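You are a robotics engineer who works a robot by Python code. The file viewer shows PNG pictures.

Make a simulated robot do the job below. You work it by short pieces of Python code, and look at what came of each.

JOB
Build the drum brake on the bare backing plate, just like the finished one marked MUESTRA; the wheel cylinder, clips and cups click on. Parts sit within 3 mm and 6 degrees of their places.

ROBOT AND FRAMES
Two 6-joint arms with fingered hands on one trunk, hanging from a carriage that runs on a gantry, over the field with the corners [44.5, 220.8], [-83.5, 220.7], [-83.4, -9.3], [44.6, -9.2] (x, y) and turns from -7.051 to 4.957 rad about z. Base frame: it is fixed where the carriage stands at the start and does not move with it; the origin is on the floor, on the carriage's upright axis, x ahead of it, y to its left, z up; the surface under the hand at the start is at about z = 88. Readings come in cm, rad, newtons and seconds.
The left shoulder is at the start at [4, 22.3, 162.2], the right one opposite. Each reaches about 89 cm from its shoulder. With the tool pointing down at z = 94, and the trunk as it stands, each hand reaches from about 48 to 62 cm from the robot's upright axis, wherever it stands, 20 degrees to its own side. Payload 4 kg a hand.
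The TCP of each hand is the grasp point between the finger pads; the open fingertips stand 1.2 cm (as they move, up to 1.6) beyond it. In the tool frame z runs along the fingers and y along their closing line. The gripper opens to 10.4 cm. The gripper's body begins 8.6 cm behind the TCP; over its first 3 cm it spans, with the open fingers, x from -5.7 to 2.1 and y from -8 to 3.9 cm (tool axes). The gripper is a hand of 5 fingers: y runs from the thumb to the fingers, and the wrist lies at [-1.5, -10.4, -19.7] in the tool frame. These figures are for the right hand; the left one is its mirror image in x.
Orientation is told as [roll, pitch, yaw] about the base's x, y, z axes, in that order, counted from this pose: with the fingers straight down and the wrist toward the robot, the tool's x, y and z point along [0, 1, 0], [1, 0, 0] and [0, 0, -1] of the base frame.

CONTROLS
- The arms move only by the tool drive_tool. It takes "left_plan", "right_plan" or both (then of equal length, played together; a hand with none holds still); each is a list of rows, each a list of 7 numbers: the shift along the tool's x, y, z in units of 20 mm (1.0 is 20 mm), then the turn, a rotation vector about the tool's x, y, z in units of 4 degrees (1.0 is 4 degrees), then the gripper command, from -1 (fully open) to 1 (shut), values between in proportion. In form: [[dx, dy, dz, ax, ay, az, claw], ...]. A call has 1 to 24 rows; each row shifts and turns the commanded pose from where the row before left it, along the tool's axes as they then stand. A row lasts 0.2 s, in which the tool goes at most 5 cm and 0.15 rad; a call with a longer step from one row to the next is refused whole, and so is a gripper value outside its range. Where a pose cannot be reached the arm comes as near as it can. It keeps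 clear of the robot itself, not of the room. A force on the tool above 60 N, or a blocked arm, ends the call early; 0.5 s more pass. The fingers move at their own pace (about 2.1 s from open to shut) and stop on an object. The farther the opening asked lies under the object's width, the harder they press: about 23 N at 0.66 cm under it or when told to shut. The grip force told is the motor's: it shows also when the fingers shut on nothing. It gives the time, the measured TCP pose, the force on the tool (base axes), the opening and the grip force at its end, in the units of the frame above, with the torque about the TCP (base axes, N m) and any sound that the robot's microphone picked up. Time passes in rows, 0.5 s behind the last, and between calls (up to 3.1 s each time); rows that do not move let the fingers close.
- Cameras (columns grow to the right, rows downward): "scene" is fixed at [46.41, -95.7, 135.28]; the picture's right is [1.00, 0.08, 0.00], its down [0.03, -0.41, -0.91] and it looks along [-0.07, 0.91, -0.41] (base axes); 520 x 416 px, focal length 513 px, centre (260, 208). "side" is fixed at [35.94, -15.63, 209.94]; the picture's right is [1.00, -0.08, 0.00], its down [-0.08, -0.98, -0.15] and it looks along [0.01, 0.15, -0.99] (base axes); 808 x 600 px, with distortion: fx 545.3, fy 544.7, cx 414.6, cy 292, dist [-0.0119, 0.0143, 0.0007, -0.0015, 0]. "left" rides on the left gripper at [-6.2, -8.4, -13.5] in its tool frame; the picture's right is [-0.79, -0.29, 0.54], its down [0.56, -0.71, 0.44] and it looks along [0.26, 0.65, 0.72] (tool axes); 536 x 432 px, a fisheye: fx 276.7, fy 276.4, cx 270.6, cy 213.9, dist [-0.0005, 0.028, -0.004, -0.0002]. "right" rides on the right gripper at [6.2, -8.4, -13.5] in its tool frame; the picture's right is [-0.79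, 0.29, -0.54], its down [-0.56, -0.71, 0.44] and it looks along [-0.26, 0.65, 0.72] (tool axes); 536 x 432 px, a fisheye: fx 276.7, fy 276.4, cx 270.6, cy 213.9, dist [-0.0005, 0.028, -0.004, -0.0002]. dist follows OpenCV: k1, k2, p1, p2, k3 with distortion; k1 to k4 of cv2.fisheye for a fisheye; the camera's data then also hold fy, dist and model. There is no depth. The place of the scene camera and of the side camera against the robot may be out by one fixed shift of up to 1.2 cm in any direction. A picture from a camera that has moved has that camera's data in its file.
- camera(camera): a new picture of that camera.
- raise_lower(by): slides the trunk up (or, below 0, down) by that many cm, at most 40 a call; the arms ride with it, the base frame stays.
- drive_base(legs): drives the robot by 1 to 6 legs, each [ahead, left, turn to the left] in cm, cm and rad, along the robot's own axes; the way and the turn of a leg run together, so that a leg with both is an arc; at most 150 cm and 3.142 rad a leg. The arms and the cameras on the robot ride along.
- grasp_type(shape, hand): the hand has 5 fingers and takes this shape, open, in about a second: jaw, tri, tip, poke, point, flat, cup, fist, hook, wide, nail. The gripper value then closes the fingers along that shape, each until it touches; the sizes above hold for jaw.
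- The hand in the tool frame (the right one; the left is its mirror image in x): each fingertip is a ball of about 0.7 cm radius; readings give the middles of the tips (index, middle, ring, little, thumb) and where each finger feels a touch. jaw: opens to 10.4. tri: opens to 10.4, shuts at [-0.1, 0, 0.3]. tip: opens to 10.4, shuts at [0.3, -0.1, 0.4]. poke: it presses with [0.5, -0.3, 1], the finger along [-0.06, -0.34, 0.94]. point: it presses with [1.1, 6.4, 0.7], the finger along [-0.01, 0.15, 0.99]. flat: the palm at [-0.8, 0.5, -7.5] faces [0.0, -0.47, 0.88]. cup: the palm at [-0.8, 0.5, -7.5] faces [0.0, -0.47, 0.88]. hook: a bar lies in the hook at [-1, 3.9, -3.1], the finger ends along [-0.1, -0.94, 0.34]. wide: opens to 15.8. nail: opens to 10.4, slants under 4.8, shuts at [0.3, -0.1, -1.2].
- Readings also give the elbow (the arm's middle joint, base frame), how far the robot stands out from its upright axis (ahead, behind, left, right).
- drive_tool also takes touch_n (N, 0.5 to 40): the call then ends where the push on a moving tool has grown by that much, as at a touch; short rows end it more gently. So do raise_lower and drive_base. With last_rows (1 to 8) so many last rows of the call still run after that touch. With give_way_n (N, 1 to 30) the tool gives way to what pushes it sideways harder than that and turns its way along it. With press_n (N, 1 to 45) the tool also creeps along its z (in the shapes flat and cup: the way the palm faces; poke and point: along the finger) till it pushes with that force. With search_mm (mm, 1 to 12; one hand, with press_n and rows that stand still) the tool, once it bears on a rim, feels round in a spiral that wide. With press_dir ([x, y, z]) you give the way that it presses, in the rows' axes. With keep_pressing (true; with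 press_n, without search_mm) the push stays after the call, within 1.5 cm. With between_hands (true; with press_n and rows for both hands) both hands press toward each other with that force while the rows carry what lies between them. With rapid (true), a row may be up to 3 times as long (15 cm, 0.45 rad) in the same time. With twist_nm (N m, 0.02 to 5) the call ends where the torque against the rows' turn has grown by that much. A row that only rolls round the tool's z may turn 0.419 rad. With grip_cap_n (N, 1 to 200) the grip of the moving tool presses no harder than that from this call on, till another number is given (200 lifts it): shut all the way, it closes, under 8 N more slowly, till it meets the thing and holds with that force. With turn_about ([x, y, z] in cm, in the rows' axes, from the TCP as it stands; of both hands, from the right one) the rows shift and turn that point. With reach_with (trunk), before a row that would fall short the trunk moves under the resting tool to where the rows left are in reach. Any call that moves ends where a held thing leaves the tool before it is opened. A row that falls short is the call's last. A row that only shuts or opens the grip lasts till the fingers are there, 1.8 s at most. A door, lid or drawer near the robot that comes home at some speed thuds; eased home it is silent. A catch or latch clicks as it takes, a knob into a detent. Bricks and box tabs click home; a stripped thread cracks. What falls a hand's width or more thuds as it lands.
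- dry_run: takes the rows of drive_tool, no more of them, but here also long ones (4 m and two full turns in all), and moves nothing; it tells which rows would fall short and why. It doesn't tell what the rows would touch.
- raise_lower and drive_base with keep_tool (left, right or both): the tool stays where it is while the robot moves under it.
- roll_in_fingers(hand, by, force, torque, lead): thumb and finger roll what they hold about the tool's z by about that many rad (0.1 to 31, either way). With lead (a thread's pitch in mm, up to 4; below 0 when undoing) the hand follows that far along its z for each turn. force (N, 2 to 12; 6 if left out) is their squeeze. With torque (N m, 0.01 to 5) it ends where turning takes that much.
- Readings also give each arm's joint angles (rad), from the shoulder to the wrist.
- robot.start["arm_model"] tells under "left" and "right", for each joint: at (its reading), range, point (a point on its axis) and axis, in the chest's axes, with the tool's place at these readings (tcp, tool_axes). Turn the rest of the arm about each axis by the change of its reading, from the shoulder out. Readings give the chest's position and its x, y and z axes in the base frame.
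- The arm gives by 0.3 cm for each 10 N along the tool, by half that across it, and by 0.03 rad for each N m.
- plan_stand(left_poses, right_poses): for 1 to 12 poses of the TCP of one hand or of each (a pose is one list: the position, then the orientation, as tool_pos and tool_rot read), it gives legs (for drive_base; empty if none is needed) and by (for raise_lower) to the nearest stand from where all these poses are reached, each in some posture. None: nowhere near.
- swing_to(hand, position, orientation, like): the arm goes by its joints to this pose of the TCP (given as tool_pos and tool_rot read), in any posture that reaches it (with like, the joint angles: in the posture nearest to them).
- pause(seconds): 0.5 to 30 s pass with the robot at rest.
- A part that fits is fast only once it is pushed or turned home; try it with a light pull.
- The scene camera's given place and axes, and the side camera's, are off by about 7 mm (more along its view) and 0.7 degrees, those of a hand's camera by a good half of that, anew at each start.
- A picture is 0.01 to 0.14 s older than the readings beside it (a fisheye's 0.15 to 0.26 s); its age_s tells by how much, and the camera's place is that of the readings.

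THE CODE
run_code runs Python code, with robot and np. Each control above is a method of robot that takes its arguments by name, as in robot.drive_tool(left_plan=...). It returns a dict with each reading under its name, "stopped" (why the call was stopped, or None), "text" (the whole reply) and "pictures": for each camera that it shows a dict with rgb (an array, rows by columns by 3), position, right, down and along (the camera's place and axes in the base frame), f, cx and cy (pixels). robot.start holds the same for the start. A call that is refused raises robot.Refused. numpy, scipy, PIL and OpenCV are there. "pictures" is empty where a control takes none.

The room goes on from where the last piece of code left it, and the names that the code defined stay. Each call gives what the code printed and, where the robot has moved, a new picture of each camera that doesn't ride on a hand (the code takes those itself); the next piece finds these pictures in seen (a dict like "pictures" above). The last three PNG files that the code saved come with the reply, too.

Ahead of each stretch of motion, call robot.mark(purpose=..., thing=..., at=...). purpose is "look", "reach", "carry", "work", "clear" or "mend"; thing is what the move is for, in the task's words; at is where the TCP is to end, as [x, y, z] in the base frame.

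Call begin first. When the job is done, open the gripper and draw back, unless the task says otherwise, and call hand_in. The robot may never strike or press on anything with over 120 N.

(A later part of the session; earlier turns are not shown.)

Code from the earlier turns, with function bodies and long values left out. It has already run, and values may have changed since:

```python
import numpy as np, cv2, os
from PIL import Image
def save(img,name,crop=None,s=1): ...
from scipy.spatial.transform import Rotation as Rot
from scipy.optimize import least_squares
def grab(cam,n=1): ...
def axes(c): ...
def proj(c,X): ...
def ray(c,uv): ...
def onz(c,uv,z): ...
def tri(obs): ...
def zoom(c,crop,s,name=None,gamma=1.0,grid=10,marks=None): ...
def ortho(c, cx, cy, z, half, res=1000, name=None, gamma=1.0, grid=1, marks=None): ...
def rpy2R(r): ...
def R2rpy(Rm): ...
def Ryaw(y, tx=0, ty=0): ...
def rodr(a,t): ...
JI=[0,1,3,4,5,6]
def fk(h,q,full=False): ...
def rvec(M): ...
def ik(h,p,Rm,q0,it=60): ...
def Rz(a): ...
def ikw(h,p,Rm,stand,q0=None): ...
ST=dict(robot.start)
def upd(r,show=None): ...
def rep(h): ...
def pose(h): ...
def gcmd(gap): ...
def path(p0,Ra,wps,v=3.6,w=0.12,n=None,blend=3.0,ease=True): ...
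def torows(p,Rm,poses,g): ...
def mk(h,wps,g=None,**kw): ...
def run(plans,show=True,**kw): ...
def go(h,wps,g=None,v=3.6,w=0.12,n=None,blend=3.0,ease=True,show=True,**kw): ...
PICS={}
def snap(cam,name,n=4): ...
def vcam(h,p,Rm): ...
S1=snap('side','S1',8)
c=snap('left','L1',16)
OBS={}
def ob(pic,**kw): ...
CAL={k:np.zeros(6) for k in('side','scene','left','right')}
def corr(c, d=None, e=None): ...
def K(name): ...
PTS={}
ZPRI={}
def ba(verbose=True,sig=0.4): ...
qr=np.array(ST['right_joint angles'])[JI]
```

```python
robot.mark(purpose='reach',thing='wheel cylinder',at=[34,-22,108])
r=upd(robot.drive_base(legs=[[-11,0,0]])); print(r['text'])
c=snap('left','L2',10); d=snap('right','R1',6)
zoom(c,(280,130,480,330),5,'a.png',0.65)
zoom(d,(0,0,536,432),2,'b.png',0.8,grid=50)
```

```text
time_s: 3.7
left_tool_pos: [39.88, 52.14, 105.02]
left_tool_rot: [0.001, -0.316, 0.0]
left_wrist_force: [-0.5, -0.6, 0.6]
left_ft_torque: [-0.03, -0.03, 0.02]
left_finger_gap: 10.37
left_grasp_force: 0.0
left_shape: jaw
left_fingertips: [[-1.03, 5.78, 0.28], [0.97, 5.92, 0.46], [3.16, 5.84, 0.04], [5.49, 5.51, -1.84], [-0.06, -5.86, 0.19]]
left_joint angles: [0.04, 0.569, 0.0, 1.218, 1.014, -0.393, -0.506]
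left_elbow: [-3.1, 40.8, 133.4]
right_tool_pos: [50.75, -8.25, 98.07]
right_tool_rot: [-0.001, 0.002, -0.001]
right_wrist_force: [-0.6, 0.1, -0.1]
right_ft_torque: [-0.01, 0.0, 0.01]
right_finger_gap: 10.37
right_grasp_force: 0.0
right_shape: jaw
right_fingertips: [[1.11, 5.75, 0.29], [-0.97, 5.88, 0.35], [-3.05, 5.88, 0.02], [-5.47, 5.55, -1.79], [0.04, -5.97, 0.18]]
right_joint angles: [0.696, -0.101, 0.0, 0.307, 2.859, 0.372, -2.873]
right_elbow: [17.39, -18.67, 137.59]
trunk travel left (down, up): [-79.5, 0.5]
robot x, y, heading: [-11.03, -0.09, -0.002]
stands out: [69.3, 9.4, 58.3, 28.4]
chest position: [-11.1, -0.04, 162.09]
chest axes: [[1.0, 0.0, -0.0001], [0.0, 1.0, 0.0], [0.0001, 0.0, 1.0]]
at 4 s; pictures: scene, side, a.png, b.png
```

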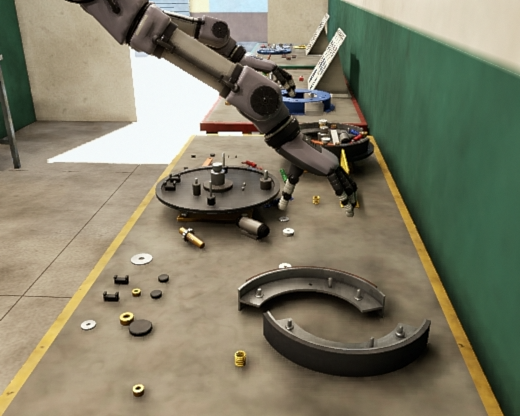

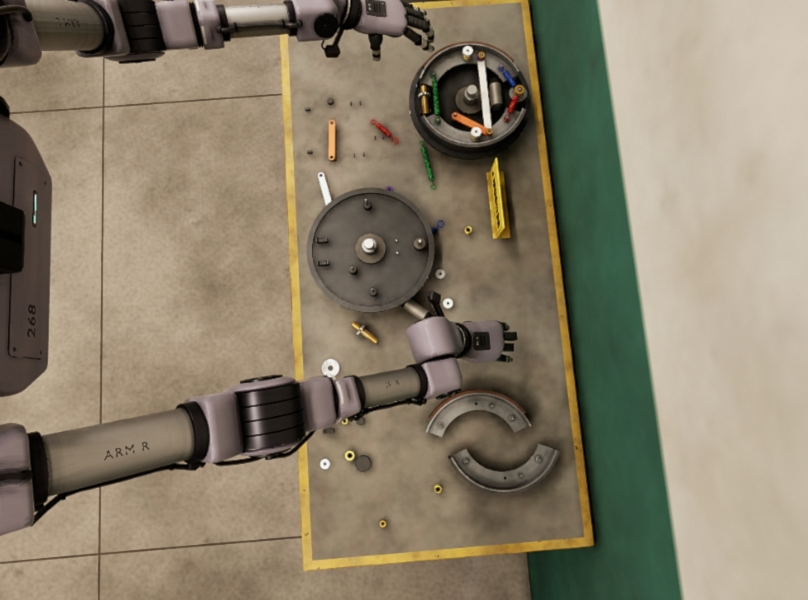

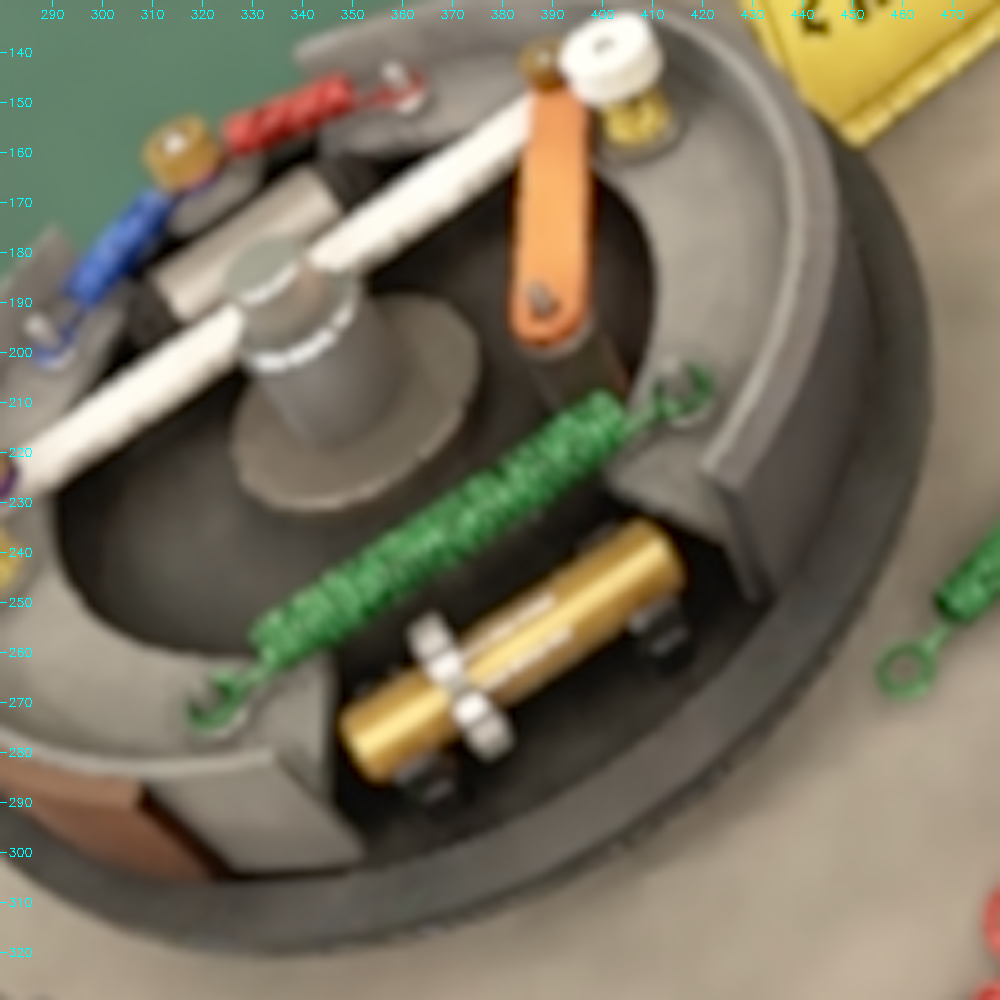

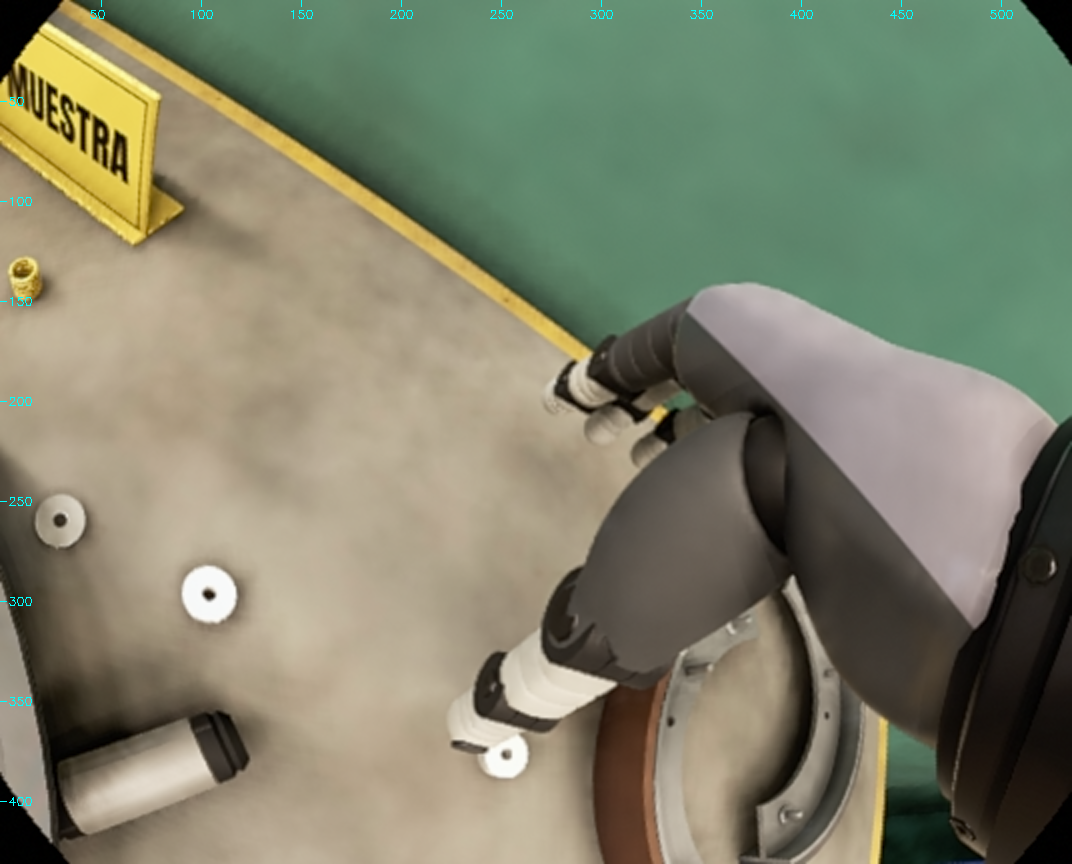

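```python
def stand():
    c=ST['chest position']; a=ST['chest axes']; return (c[0],c[1],c[2],np.degrees(np.arctan2(a[0][1],a[0][0])))
def qnow(h): return np.array(ST[h+'_joint angles'])[JI]
tgt=(35,-37,106); yw=51
q1,ok,mg=ikw('right',tgt,Ryaw(yw),stand()); print(ok,np.round(q1,2),stand())
mx=0;mn=999
for s in np.linspace(0,1,12):
    p,Rm=fk('right',qr+(q1-qr)*s); p=p+stand()[:3]; tips=p+np.array(ST['right_fingertips'])@Rm.T
    mx=max(mx,tips[:,0].max()); mn=min(mn,tips[:,2].min())
print(mx,mn)
if ok and mx<66 and mn>96:
    robot.mark(purpose='reach',thing='wheel cylinder',at=list(tgt))
    r=upd(robot.swing_to(hand='right',position=list(tgt),orientation=[0,0,float(np.radians(yw))],like=[float(x) for x in np.insert(q1,2,0)])); rep('right')
    d=snap('right','R2',6); zoom(d,(0,0,536,432),2,'a.png',0.8,grid=50)
```

```text
True [ 0.1   0.46  1.45  1.01 -1.21 -1.05] (-11.1, -0.04, 162.09, np.float64(0.0))
62.753600870703885 97.69441447956692
right t 7.2 pos [34.94, -37.15, 106.0] rpy [-0.1 -0.1 51.3] F [-0.3, -0.6, -0.6] gap 10.37 grip 0.0 q [ 0.1   0.47  0.    1.45  1.02 -1.21 -1.05]
at 7 s; pictures: scene, side, a.png
```

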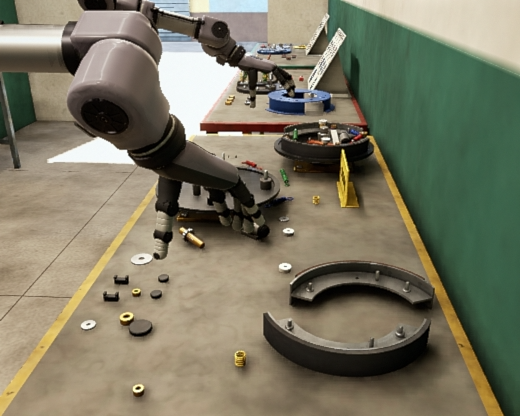

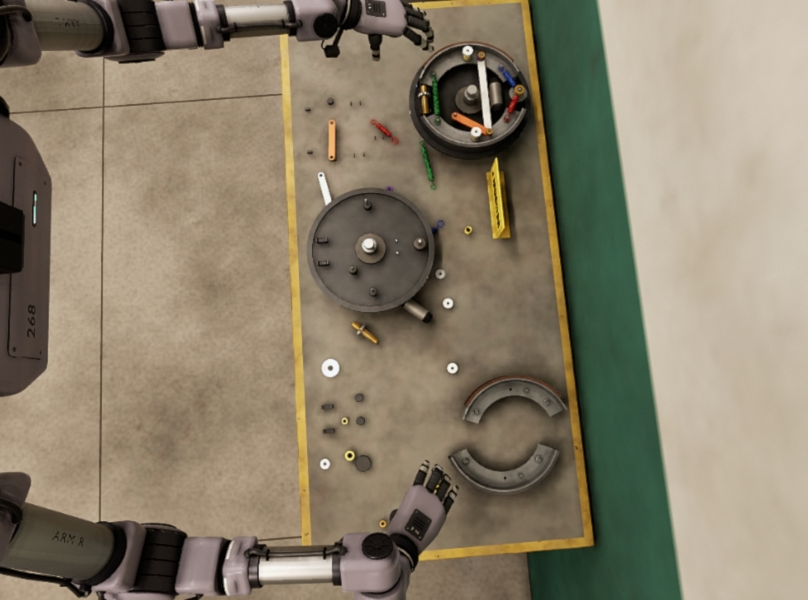

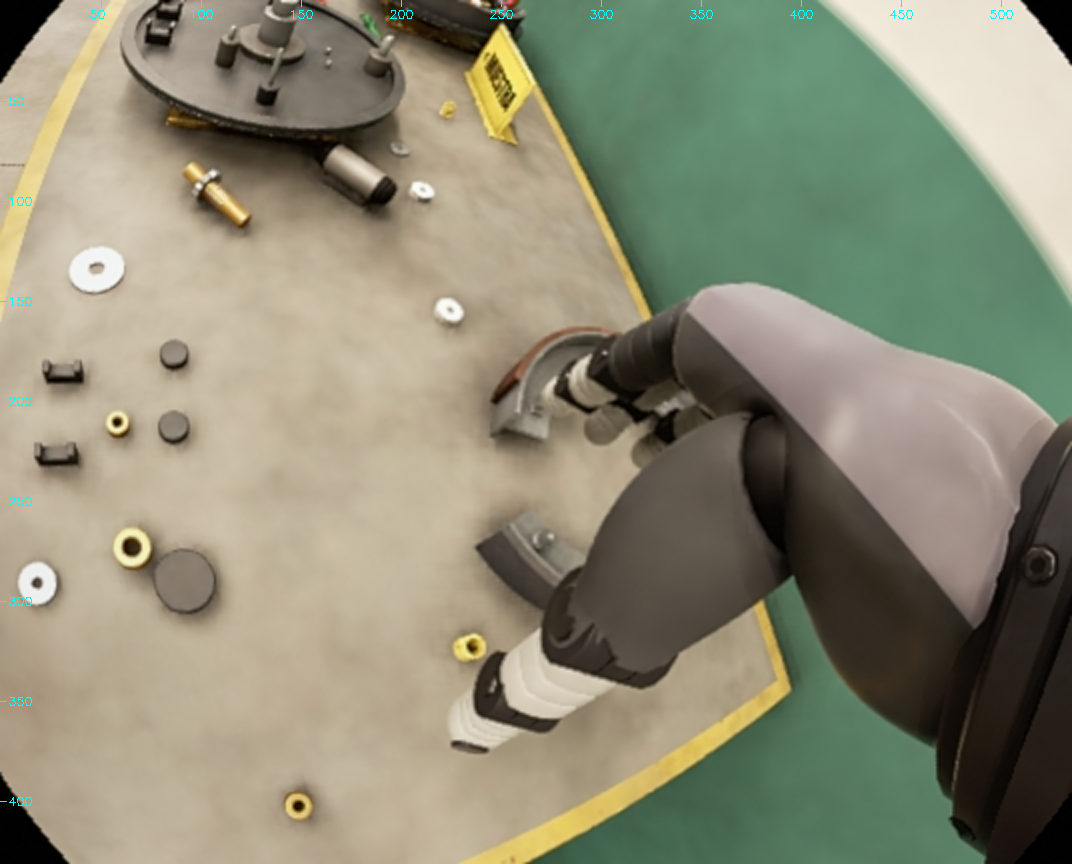

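```python
print(r['text'])
S2=snap('side','S2',10); C2=snap('scene','C2',10); d=snap('right','R2',10)
zoom(S2,(440,355,585,505),7,'a.png',0.7)
zoom(C2,(250,245,450,385),5.5,'b.png',0.7)
zoom(d,(50,0,250,170),5.5,'c.png',0.7)
```

```text
time_s: 7.2
left_tool_pos: [39.85, 52.14, 105.02]
left_tool_rot: [0.001, -0.316, 0.0]
left_wrist_force: [0.0, 0.5, -0.6]
left_ft_torque: [0.01, -0.01, -0.01]
left_finger_gap: 10.37
left_grasp_force: 0.0
left_shape: jaw
left_fingertips: [[-1.03, 5.78, 0.28], [0.97, 5.92, 0.46], [3.16, 5.84, 0.04], [5.49, 5.51, -1.84], [-0.06, -5.86, 0.19]]
left_joint angles: [0.04, 0.569, 0.0, 1.218, 1.014, -0.393, -0.506]
left_elbow: [-3.1, 40.8, 133.4]
right_tool_pos: [34.94, -37.15, 106.0]
right_tool_rot: [-0.002, -0.002, 0.896]
right_wrist_force: [-0.3, -0.6, -0.6]
right_ft_torque: [-0.01, 0.01, 0.0]
right_finger_gap: 10.37
right_grasp_force: 0.0
right_shape: jaw
right_fingertips: [[1.11, 5.75, 0.29], [-0.97, 5.88, 0.35], [-3.05, 5.88, 0.02], [-5.47, 5.55, -1.79], [0.04, -5.97, 0.18]]
right_joint angles: [0.103, 0.466, 0.0, 1.45, 1.016, -1.206, -1.054]
right_elbow: [-0.84, -38.11, 131.98]
trunk travel left (down, up): [-79.5, 0.5]
robot x, y, heading: [-11.06, -0.09, -0.002]
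stands out: [57.7, 9.4, 58.3, 51.5]
chest position: [-11.13, -0.04, 162.09]
chest axes: [[1.0, 0.0, 0.0001], [0.0, 1.0, 0.0], [-0.0001, 0.0, 1.0]]
at 7 s; pictures: a.png, b.png, c.png
```

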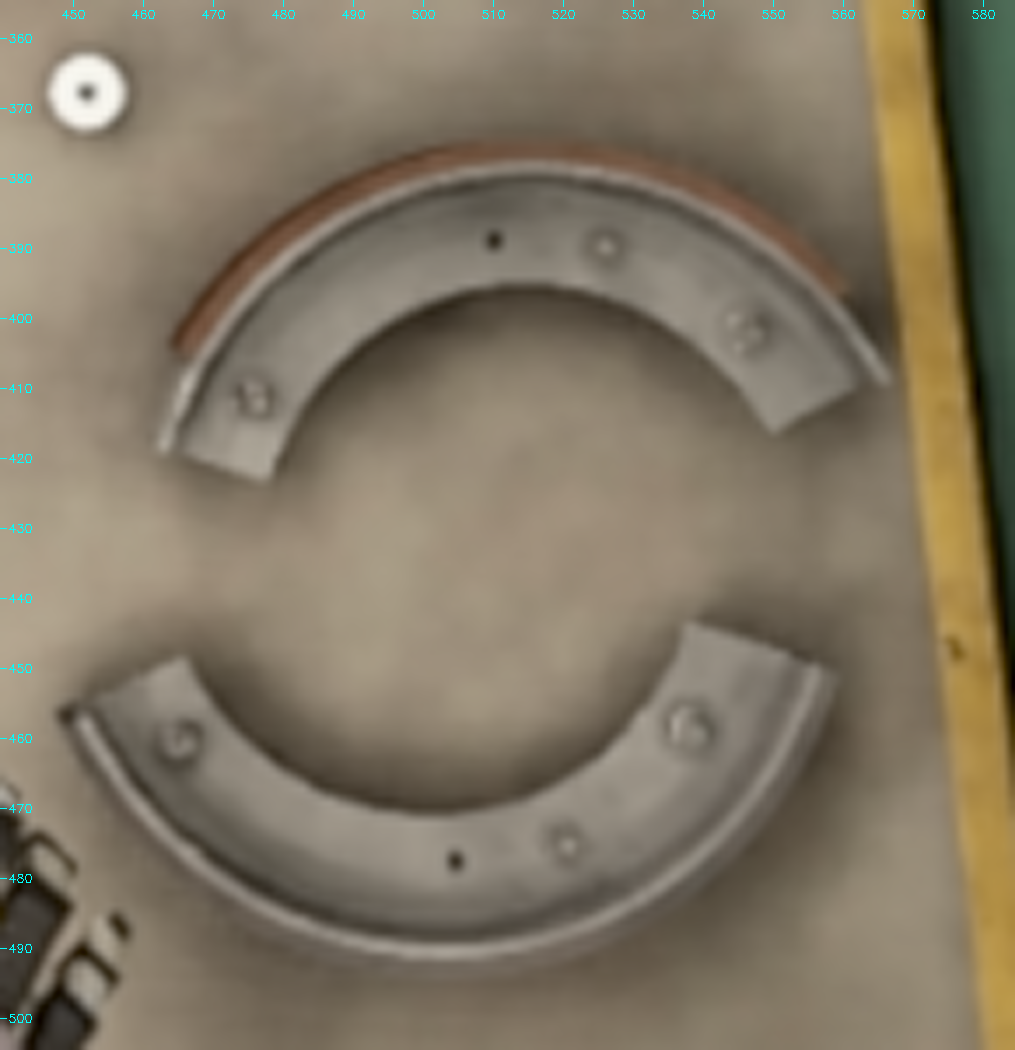

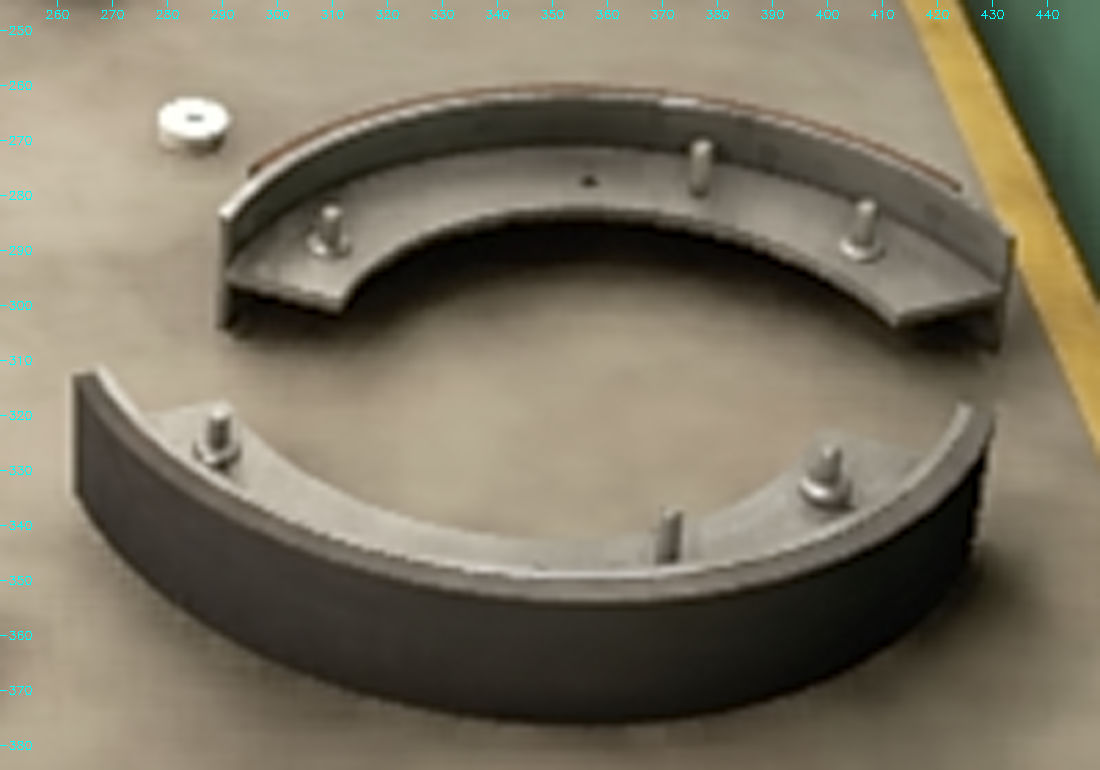

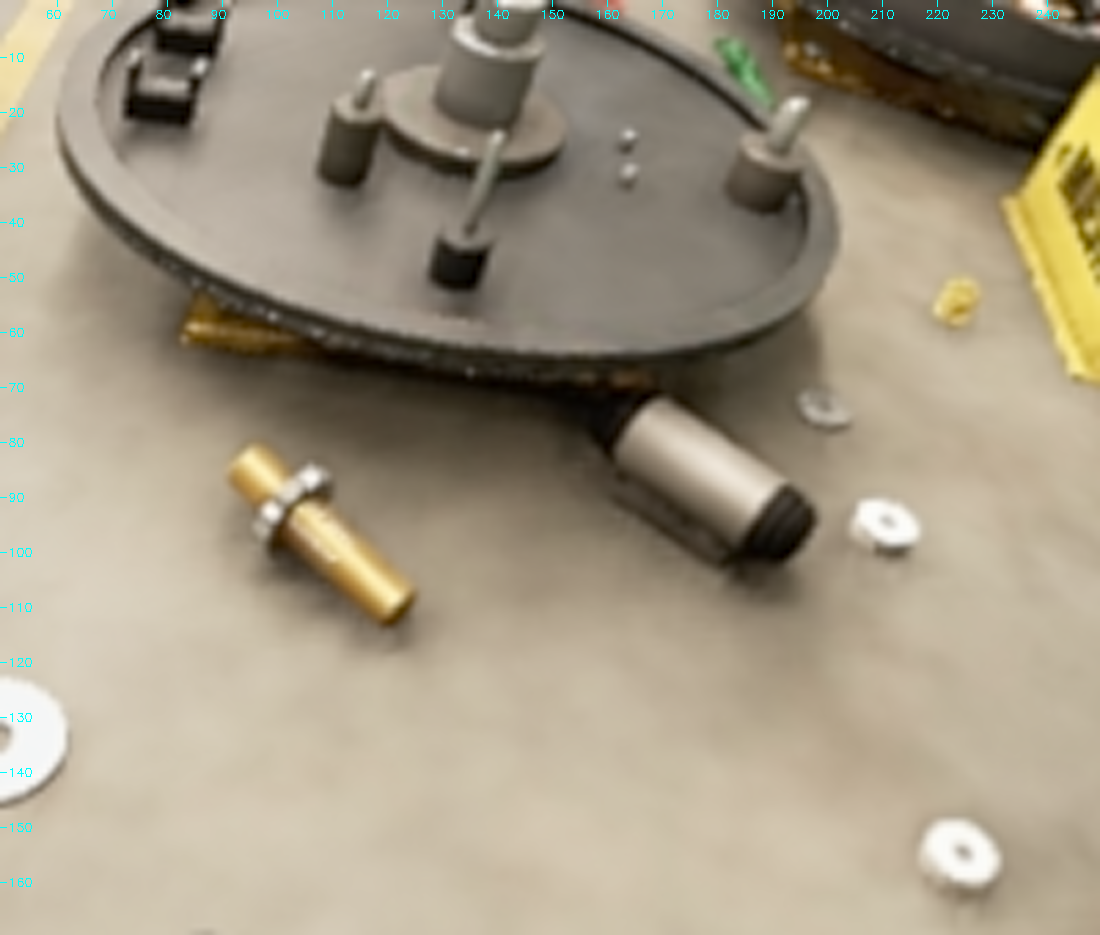

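```python
from scipy.optimize import minimize
from scipy.ndimage import map_coordinates
def samp(c,X):
    uv=proj(c,X.reshape(-1,3)); im=c['rgbf']
    return np.stack([map_coordinates(im[:,:,k],[uv[:,1],uv[:,0]],order=1,mode='nearest') for k in range(3)],-1).reshape(X.shape[:-1]+(3,))
def blob(pic,uv,r=2.0,sgn=-1,it=6):
    # centre of a small dark (sgn -1) or bright (+1) spot, by point symmetry
    g=PICS[pic]['rgbf'].mean(2); d=np.array([(x,y) for x in np.arange(-r,r+.01,.25) for y in np.arange(0,r+.01,.25) if x*x+y*y<=r*r])
    def f(p):
        a=map_coordinates(g,[p[1]+d[:,1],p[0]+d[:,0]],order=1); b=map_coordinates(g,[p[1]-d[:,1],p[0]-d[:,0]],order=1)
        return np.mean((a-b)**2)/(np.var(np.r_[a,b])+1e-6)
    cand=[np.array(uv,float)+[x,y] for x in np.arange(-1.5,1.6,.5) for y in np.arange(-1.5,1.6,.5)]
    p=min(cand,key=f); return minimize(f,p,method='Nelder-Mead',options=dict(initial_simplex=[p,p+[.3,0],p+[0,.3]],xatol=.01)).x
def sheet(items,name,hw=9,s=9,cols=7,gamma=0.75):
    tiles=[]
    for pic,lab,uv in items:
        M=np.array([[1/s,0,uv[0]-hw],[0,1/s,uv[1]-hw]]); a=cv2.warpAffine(PICS[pic]['rgbf'],M,(2*hw*s,2*hw*s),flags=cv2.INTER_CUBIC|cv2.WARP_INVERSE_MAP)
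        a=np.ascontiguousarray((255*(np.clip(a,0,255)/255)**gamma).astype(np.uint8)); cv2.circle(a,(hw*s,hw*s),1,(255,0,0),-1)
        cv2.putText(a,pic+' '+lab,(2,12),0,0.42,(0,255,255),1); tiles.append(a)
    while len(tiles)%cols: tiles.append(np.zeros_like(tiles[0]))
    Image.fromarray(np.vstack([np.hstack(tiles[i:i+cols]) for i in range(0,len(tiles),cols)])).save(name)
def obr(pic,r=2.0,**kw):
    for k,v in kw.items(): ob(pic,**{k:blob(pic,v,r)})
for k in ('rd_hole',): OBS.pop(k,None)
obr('R2',cupA=(210.3,94.5),cupB=(224.3,154.5),washA=(199.5,73.3)); obr('R2',4,bigW=(48,133.5),washB=(18.3,291),clipA=(149,403),clipB=(58.5,210.5),clipC=(65.5,273))
ob('R2',anchor=(194,18.3),pinR=(140,24.2),post=(116.3,13),dowL=(163.6,24.3),dowR=(163.6,30.5))
obr('R1',4,cupA=(104.3,297),washA=(29.5,260),cupB=(253,377))
obr('R0',4,cupA=(38.3,420.3))
obr('S2',cupA=(447.6,302.8),washA=(439.6,273.2),cupB=(451.8,367.7),bigW=(330.3,367.7),washB=(325,463.5),clipA=(382.3,523.3),clipB=(344.3,420.5),clipC=(349.5,455.3),rd_hole=(510,388.7),dk_hole=(504.6,477.5))
obr('C2',cupA=(288,229.8),cupB=(284.8,265.8),bigW=(141,258),washB=(88,324),clipA=(138,388),clipB=(136.3,290.8),clipC=(126.7,316.3),rd_hole=(356.5,277.3))
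for k in('cupA','washA','clipA'):
    for p in('S0','C0'): OBS[k].pop(p,None)
ob('L2',s_anchor=(314.3,158.3),s_cupR=(400.3,138.7),s_spindle=(334.3,183.3),s_post=(386.6,187.3),grB=(460.7,262.8))
ba()
sheet([(p,k,uv) for k in('cupA','cupB','washA','washB','bigW','clipA','clipB','clipC','rd_hole') for p,uv in OBS[k].items()],'a.png')
```

```text
code9:39: RuntimeWarning: invalid value encountered in sqrt
  cov=np.linalg.inv(s.jac.T@s.jac); sd=np.sqrt(np.diag(cov)); sD,sE,sX=un(sd)
side [ 1.03  0.26 -1.02] [ 0.    0.14 -0.3 ] +- [nan nan nan]
scene [1.11 0.09 0.34] [0.51 0.23 0.41] +- [0.33 0.48 0.21]
left [0.2  0.15 0.  ] [-0.01  0.53 -0.07] +- [0.15 0.22 0.16]
right [-0.03 -0.01  0.09] [-0.35  0.24  0.28] +- [0.2  0.16 0.14]
L0 [ 0.    0.02 -0.01] [-0.02  0.02  0.02]
L1 [-0.   -0.01  0.01] [ 0.01 -0.01 -0.02]
L2 [-0.01 -0.01 -0.01] [ 0.03 -0.01  0.  ]
R0 [-0.02 -0.05  0.03] [0.04 0.01 0.04]
R1 [0.01 0.03 0.01] [-0.    0.   -0.05]
R2 [ 0.02  0.11 -0.05] [-0.22  0.06  0.06]
spindle    [29.61 12.62 97.87] [0.16 0.19 0.24] {'S0': 0.2, 'C0': 0.2}
anchor     [40.45 12.72 96.65] [0.15 0.16 0.22] {'S0': 0.1, 'C0': 0.2, 'L0': 0.4, 'R2': 0.5}
pinL       [29.49 22.56 97.39] [0.17 0.18 0.24] {'S0': 0.2, 'C0': 0.5, 'L0': 0.2}
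pinR       [29.58  2.84 97.58] [0.15 0.18 0.22] {'S0': 0.1, 'C0': 0.1, 'R2': 0.2}
dowL       [35.39 14.16 92.92] [0.16 0.17 0.23] {'S0': 0.1, 'C0': 0.2, 'L0': 0.0, 'R2': 0.3}
dowR       [35.36 11.35 93.01] [0.15 0.17 0.22] {'S0': 0.1, 'C0': 0.1, 'L0': 0.1, 'R2': 0.0}
post       [25.61  7.8  96.29] [0.16 0.19 0.23] {'S0': 0.7, 'C0': 0.0, 'R2': 0.3}
cupA       [45.95 -0.19 88.09] [0.14 0.14 0.23] {'L0': 0.5, 'R0': 0.4, 'R2': 0.9, 'R1': 0.3, 'S2': 0.4, 'C2': 0.5}
washA      [44.89  7.01 87.17] [0.15 0.16 0.27] {'R2': 0.2, 'R1': 0.4, 'S2': 0.2}
clipA      [ 28.21 -46.51  88.28] [0.15 0.14 0.29] {'R2': 0.5, 'S2': 0.2, 'C2': 0.6}
blueBig    [45.86 18.84 87.42] [0.17 0.17 0.25] {'S0': 0.3, 'C0': 0.1, 'L0': 0.2}
purple     [34.42 27.83 88.13] [0.18 0.19 0.37] {'S0': 0.4, 'L0': 0.2}
s_cupR     [54.7  36.4  97.48] [0.18 0.17 0.19] {'S0': 0.2, 'L0': 0.1, 'L1': 0.3, 'L2': 0.4}
s_cupL     [54.64 55.97 97.6 ] [0.24 0.22 0.23] {'S0': 0.1, 'L1': 0.0}
s_anchor   [65.68 46.22 96.52] [0.23 0.18 0.21] {'S0': 0.4, 'L1': 0.5, 'L2': 0.7}
s_spindle  [54.79 46.2  97.79] [0.21 0.18 0.19] {'S0': 0.7, 'L0': 0.7, 'L1': 0.4, 'L2': 2.1}
s_clipR    [58.01 36.86 96.13] [0.19 0.17 0.2 ] {'S0': 0.3, 'L0': 0.5, 'L1': 0.2}
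s_clipL    [57.86 55.49 96.37] [0.25 0.21 0.23] {'S0': 0.1, 'L1': 0.1}
s_post     [50.71 41.52 95.96] [0.19 0.17 0.2 ] {'S0': 0.6, 'L0': 0.9, 'L1': 0.2, 'L2': 0.7}
s_grR      [46.7  40.59 95.81] [0.18 0.18 0.2 ] {'S0': 0.2, 'L0': 0.2, 'L1': 0.1}
redBig     [36.63 40.18 87.29] [0.21 0.26 0.52] {'S0': 0.3, 'L0': 0.2}
redSm      [31.79 44.83 88.35] [0.2  0.44 0.9 ] {'S0': 0.3, 'L0': 0.2}
grA        [44.91 27.95 87.42] [0.19 0.18 0.32] {'S0': 0.3, 'L0': 0.2}
grB        [43.06 38.97 87.62] [0.19 0.19 0.22] {'S0': 0.1, 'L0': 0.3, 'L2': 0.2}
levA       [21.57 36.18 89.58] [0.22 0.26 0.58] {'S0': 0.2, 'L0': 0.1}
strA       [18.59 32.63 87.63] [0.22 0.23 0.47] {'S0': 0.1, 'L0': 0.0}
dk_hole    [ 36.93 -16.12 210.91] [0.01  nan  nan] {'S0': 1.7, 'S2': 1.6}
yelB       [ 40.42 -40.1   89.1 ] [0.15 0.14 0.29] {'S0': 0.1, 'C0': 0.1}
cupB       [ 45.71 -14.79  88.43] [0.13 0.14 0.24] {'R2': 0.4, 'R1': 0.7, 'S2': 0.2, 'C2': 1.6}
bigW       [ 18.65 -12.68  87.74] [0.16 0.19 0.26] {'R2': 0.5, 'S2': 0.3, 'C2': 0.4}
washB      [ 16.42 -33.27  87.69] [0.17 0.16 0.28] {'R2': 0.2, 'S2': 0.5, 'C2': 0.2}
clipB      [ 21.2  -24.34  87.87] [0.16 0.19 0.28] {'R2': 0.8, 'S2': 1.0, 'C2': 0.5}
clipC      [ 21.95 -31.84  88.39] [0.15 0.16 0.28] {'R2': 0.2, 'S2': 0.3, 'C2': 0.1}
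rd_hole    [ 57.93 -20.24  89.93] [0.14 0.15 0.28] {'S2': 0.4, 'C2': 0.2}
at 7 s; pictures: a.png
```

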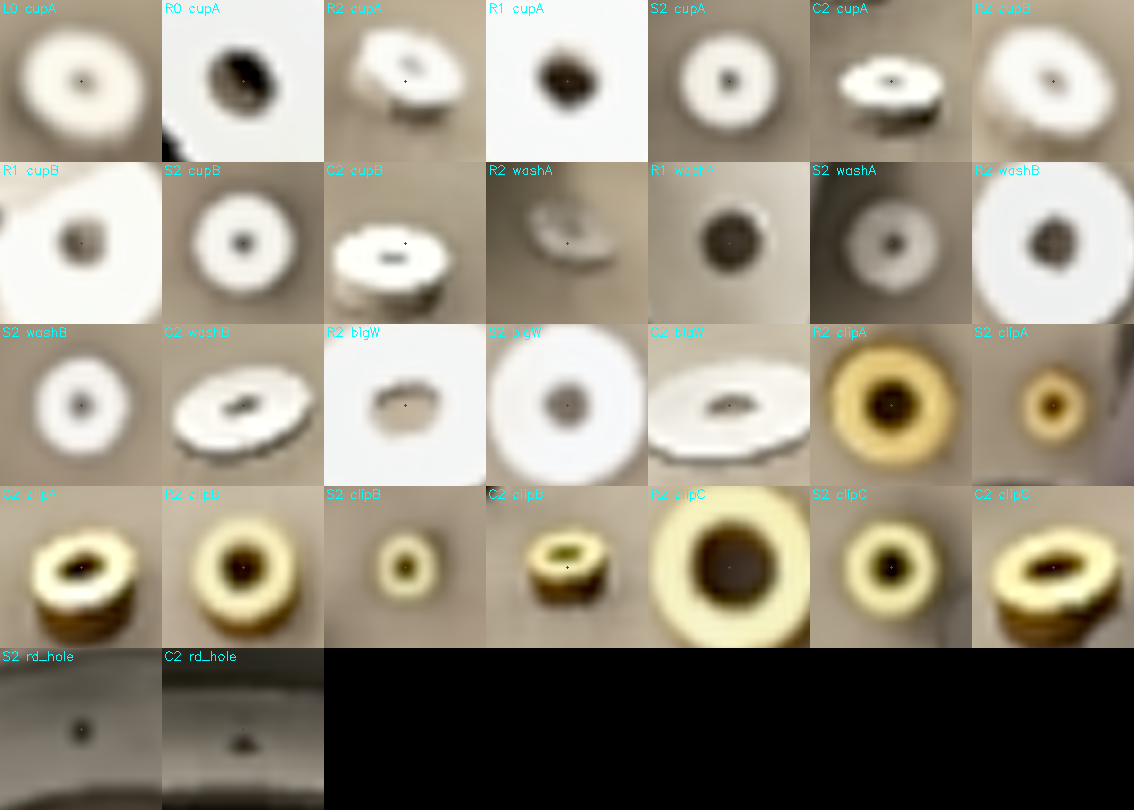

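```python
OBS.pop('dk_hole')
OBS['cupA']['R2']+=[.5,-1.7]; OBS['cupB']['C2']+=[-1.3,1.7]; OBS['washA']['R2']+=[.7,-1.5]; OBS['clipB']['C2']+=[-.3,-1.5]; OBS['rd_hole']['C2']+=[0,1.6]
OBS['s_spindle'].pop('L2')
ba(False)
robot.mark(purpose='reach',thing='wheel cylinder',at=[40,-5,102])
r=upd(robot.grasp_type(shape='tri',hand='right')); print(ST['right_fingertips'])
pl=mk('left',[((18,37,121),Ryaw(0))])
pr=[[0,0,0,0,0,0,gcmd(4.2)]]*len(pl)
run({'left':pl,'right':pr}); print(ST['right_fingertips'])
C3=snap('scene','C3',6); d=snap('right','R3',6)
zoom(C3,(120,110,300,290),5.5,'a.png',0.6); zoom(d,(0,0,536,432),2,'b.png',0.8,grid=50)
```

```text
[[1.11, 5.75, 0.29], [-0.97, 5.88, 0.35], [-2.69, -0.68, -5.08], [-4.16, -1.0, -5.59], [0.04, -5.97, 0.18]]
left t 10.7 pos [19.68, 38.1, 119.58] rpy [-0.1 -1.5 -0.2] F [0.2, 0.1, 0.5] gap 10.37 grip 0.0 q [-0.98  1.22  0.    2.27 -0.13 -0.67  1.31]
right t 10.7 pos [35.02, -37.0, 106.09] rpy [-0.1 -0.2 51.1] F [-0.1, 0.3, -0.7] gap 4.25 grip 0.0 q [ 0.1   0.46  0.    1.44  1.02 -1.2  -1.06]
[[0.73, 2.75, 0.43], [-1.06, 2.81, 0.35], [-2.61, -0.67, -5.47], [-4.27, -0.9, -6.29], [-0.06, -2.88, 0.27]]
at 11 s; pictures: scene, side, a.png, b.png
```

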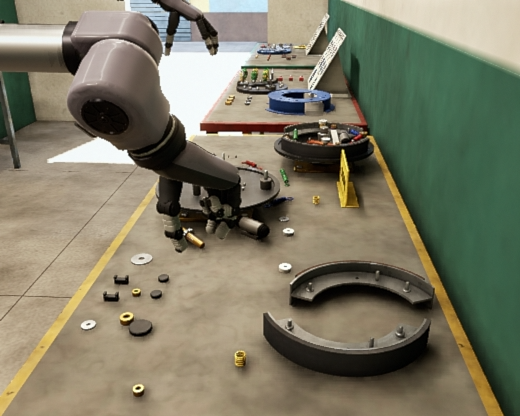

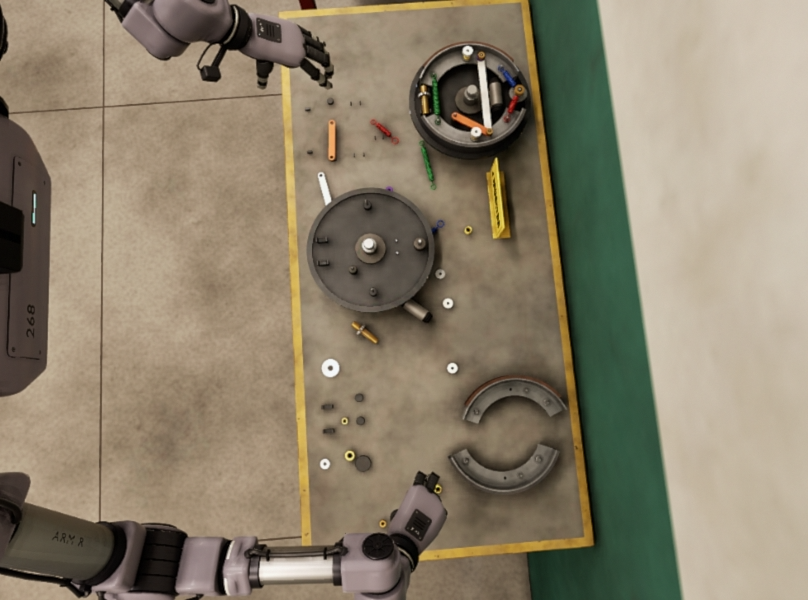

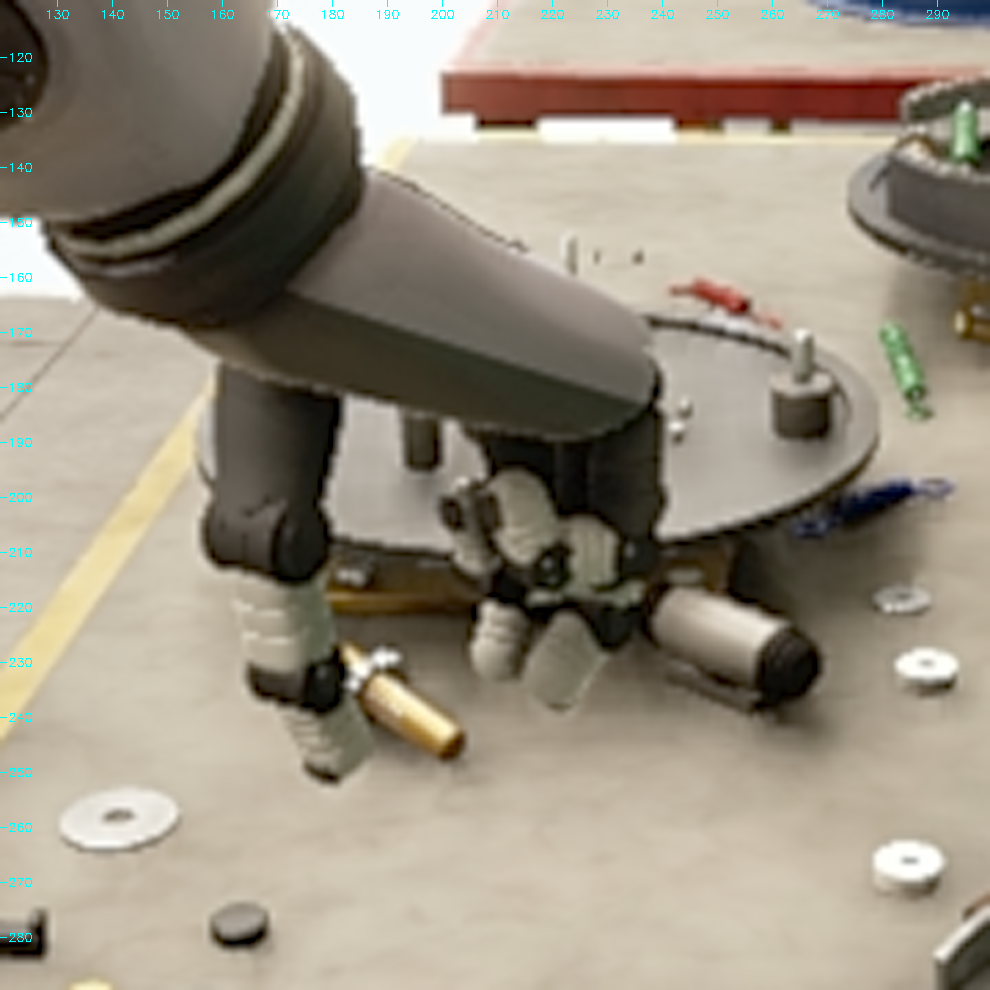

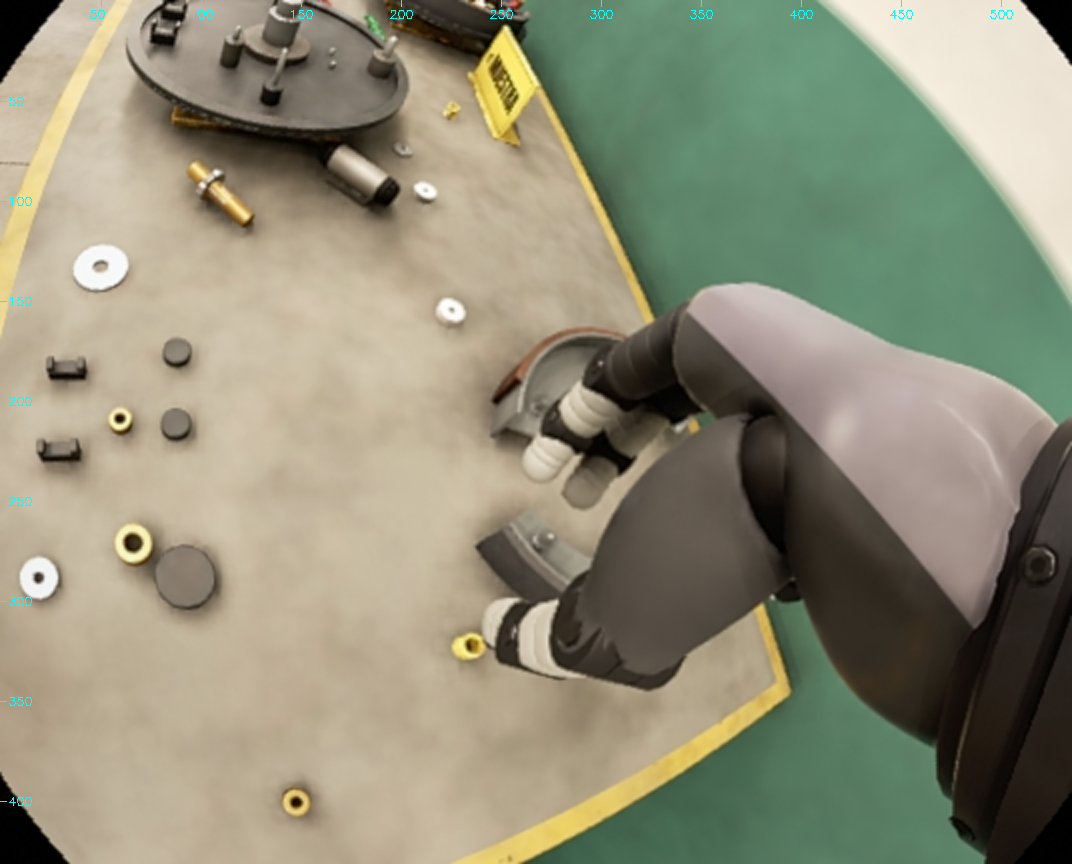

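```python
def onplane(c,uv,p0,n):
    d=ray(c,uv); t=((np.array(p0)-c['position'])@n)/(d@n); return (c['position']+d*t[:,None]).squeeze()
p,Rm=pose('right')
for nm,uv,x in [('thumb tip',(181,246),0),('thumb IP',(173,233),0),('thumb MCP',(168,208),0),('mid tip',(221,233),-1),('mid DIP',(231,221),-1),('mid PIP',(234,210),-1),('index tip',(210,228),.7)]:
    X=onplane(K('C3'),uv,p+Rm[:,0]*x,Rm[:,0]); print(nm,np.round(Rm.T@(X-p),1))
tips=p+np.array(ST['right_fingertips'])@Rm.T
print(proj(K('R3'),tips).round(1),proj(K('C3'),tips).round(1))
zoom(d,(225,170,365,360),5.5,'a.png',0.7,marks=proj(K('R3'),tips))
def drive(x,y,hd=0,**kw):
    s=stand(); h0=np.radians(s[3]); dv=Rz(h0).T@np.array([x-s[0],y-s[1],0]); dh=np.radians(hd)-h0
    if abs(dh)>1e-3:
        # way and turn run together: an arc
        dv=Rz(-dh/2)@dv*(dh/2)/np.sin(dh/2)
    r=upd(robot.drive_base(legs=[[float(dv[0]),float(dv[1]),float(dh)]],**kw)); print('stand',np.round(stand(),2)); return r
robot.mark(purpose='reach',thing='wheel cylinder',at=[40,-5,102])
drive(-7,33); rep('right')
d=snap('right','R4',8); zoom(d,(0,0,536,432),2,'b.png',0.8,grid=50)
```

```text
thumb tip [-0. -3.  1.]
thumb IP [-0.  -4.  -1.2]
thumb MCP [-0.  -4.4 -4.7]
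mid tip [-1.   2.9  1. ]
mid DIP [-1.   4.7 -0.1]
mid PIP [-1.   5.4 -1.5]
index tip [0.7 2.5 0.7]
[[271.9 227.4]
 [293.3 240.1]
 [370.3 266.3]
 [402.  279.5]
 [256.8 307.3]] [[211.2 225.5]
 [220.7 228.8]
 [206.1 198.5]
 [213.7 196.3]
 [181.5 240.9]]
stand [ -7.    33.01 162.26   0.  ]
right t 13.0 pos [39.03, -3.9, 106.03] rpy [-0.1 -0.2 51.1] F [0.3, 1.3, -0.7] gap 4.24 grip 0.1 q [ 0.1   0.46  0.    1.44  1.02 -1.2  -1.06]
at 13 s; pictures: scene, side, a.png, b.png
```

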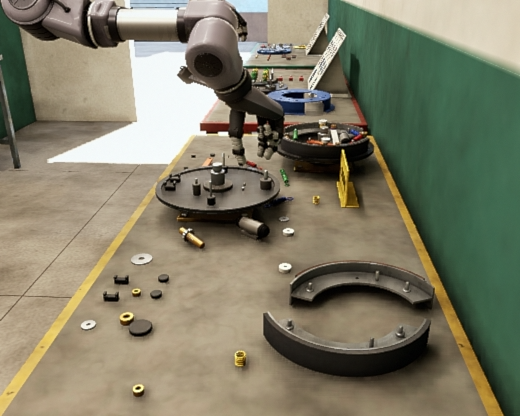

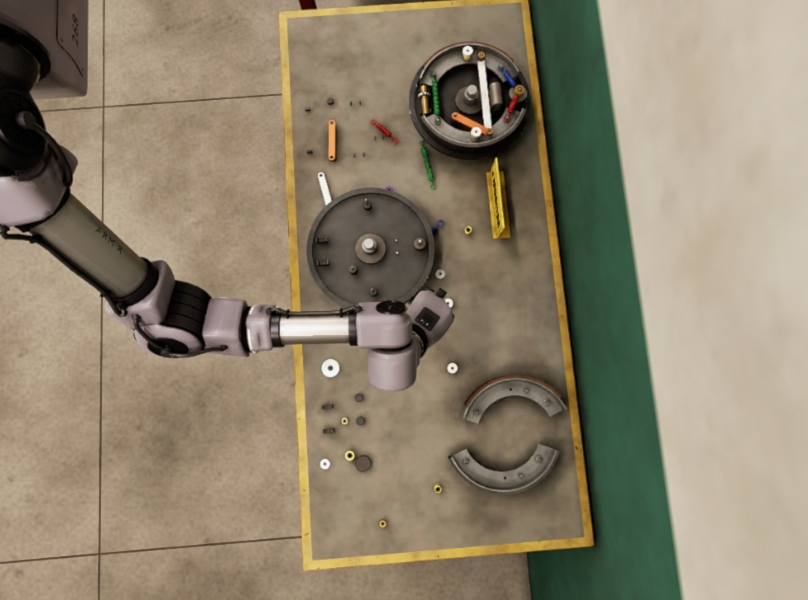

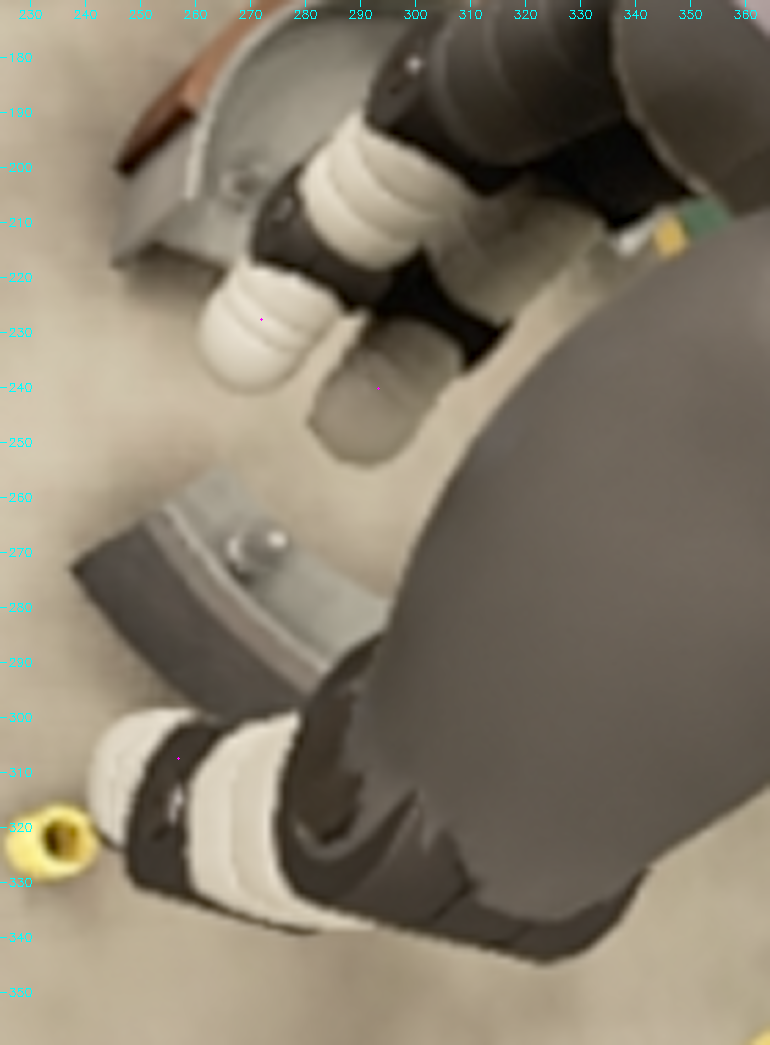

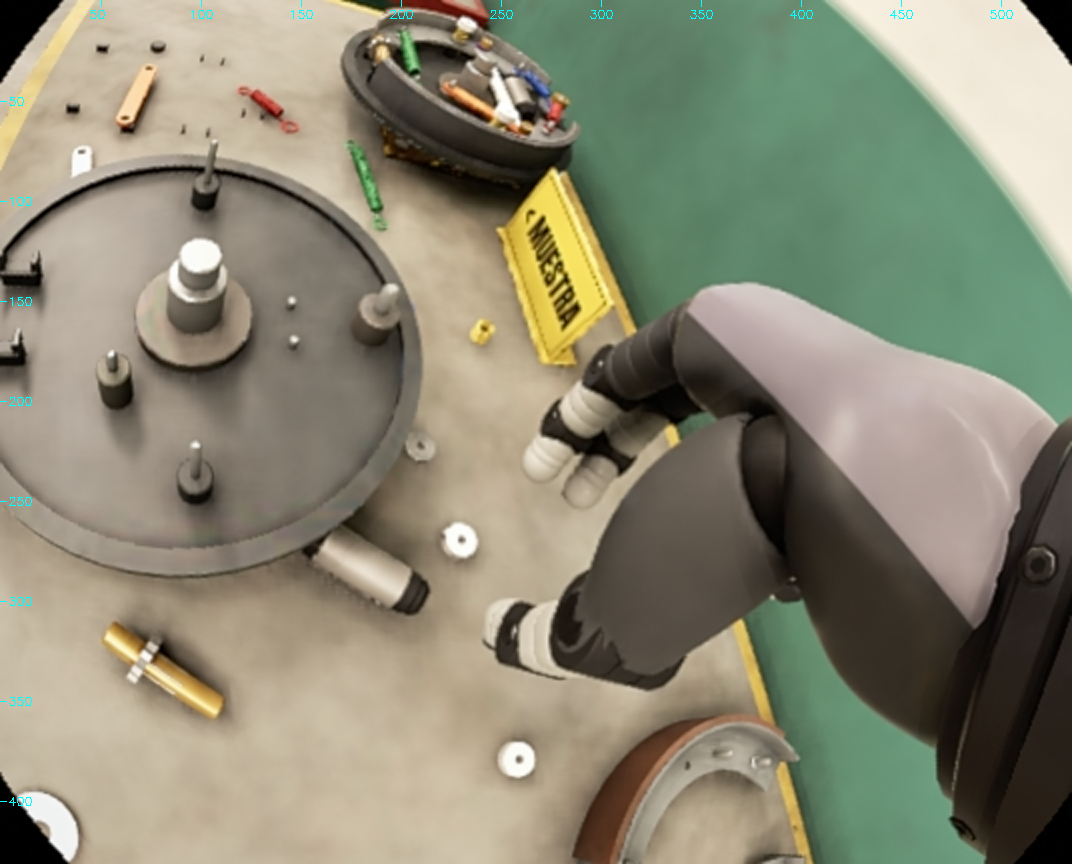

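```python
k=K('R4'); names=['spindle','anchor','pinL','pinR','dowL','dowR','post','cupA','cupB','washA','rd_hole','redBig','redSm','grA','levA','strA','s_cupL','s_anchor']
print({n:proj(k,PTS[n])[0].round(1).tolist() for n in names})
sheet([('R4',n,proj(k,PTS[n])[0]) for n in names],'a.png',hw=10,s=9,cols=6)
zoom(d,(130,235,250,325),9,'b.png',0.6)
zoom(d,(0,60,220,270),5,'c.png',0.7)
```

```text
{'spindle': [96.3, 128.3], 'anchor': [192.5, 143.3], 'pinL': [102.5, 70.7], 'pinR': [93.8, 222.8], 'dowL': [141.8, 150.2], 'dowR': [142.9, 169.2], 'post': [51.7, 178.8], 'cupA': [228.3, 269.4], 'cupB': [258.0, 379.7], 'washA': [207.6, 221.9], 'rd_hole': [342.9, 381.8], 'redBig': [140.2, 63.5], 'redSm': [118.5, 42.8], 'grA': [186.3, 111.4], 'levA': [58.4, 54.8], 'strA': [36.3, 76.1], 's_cupL': [230.8, 9.3], 's_anchor': [277.7, 47.9]}
at 13 s; pictures: a.png, b.png, c.png
```

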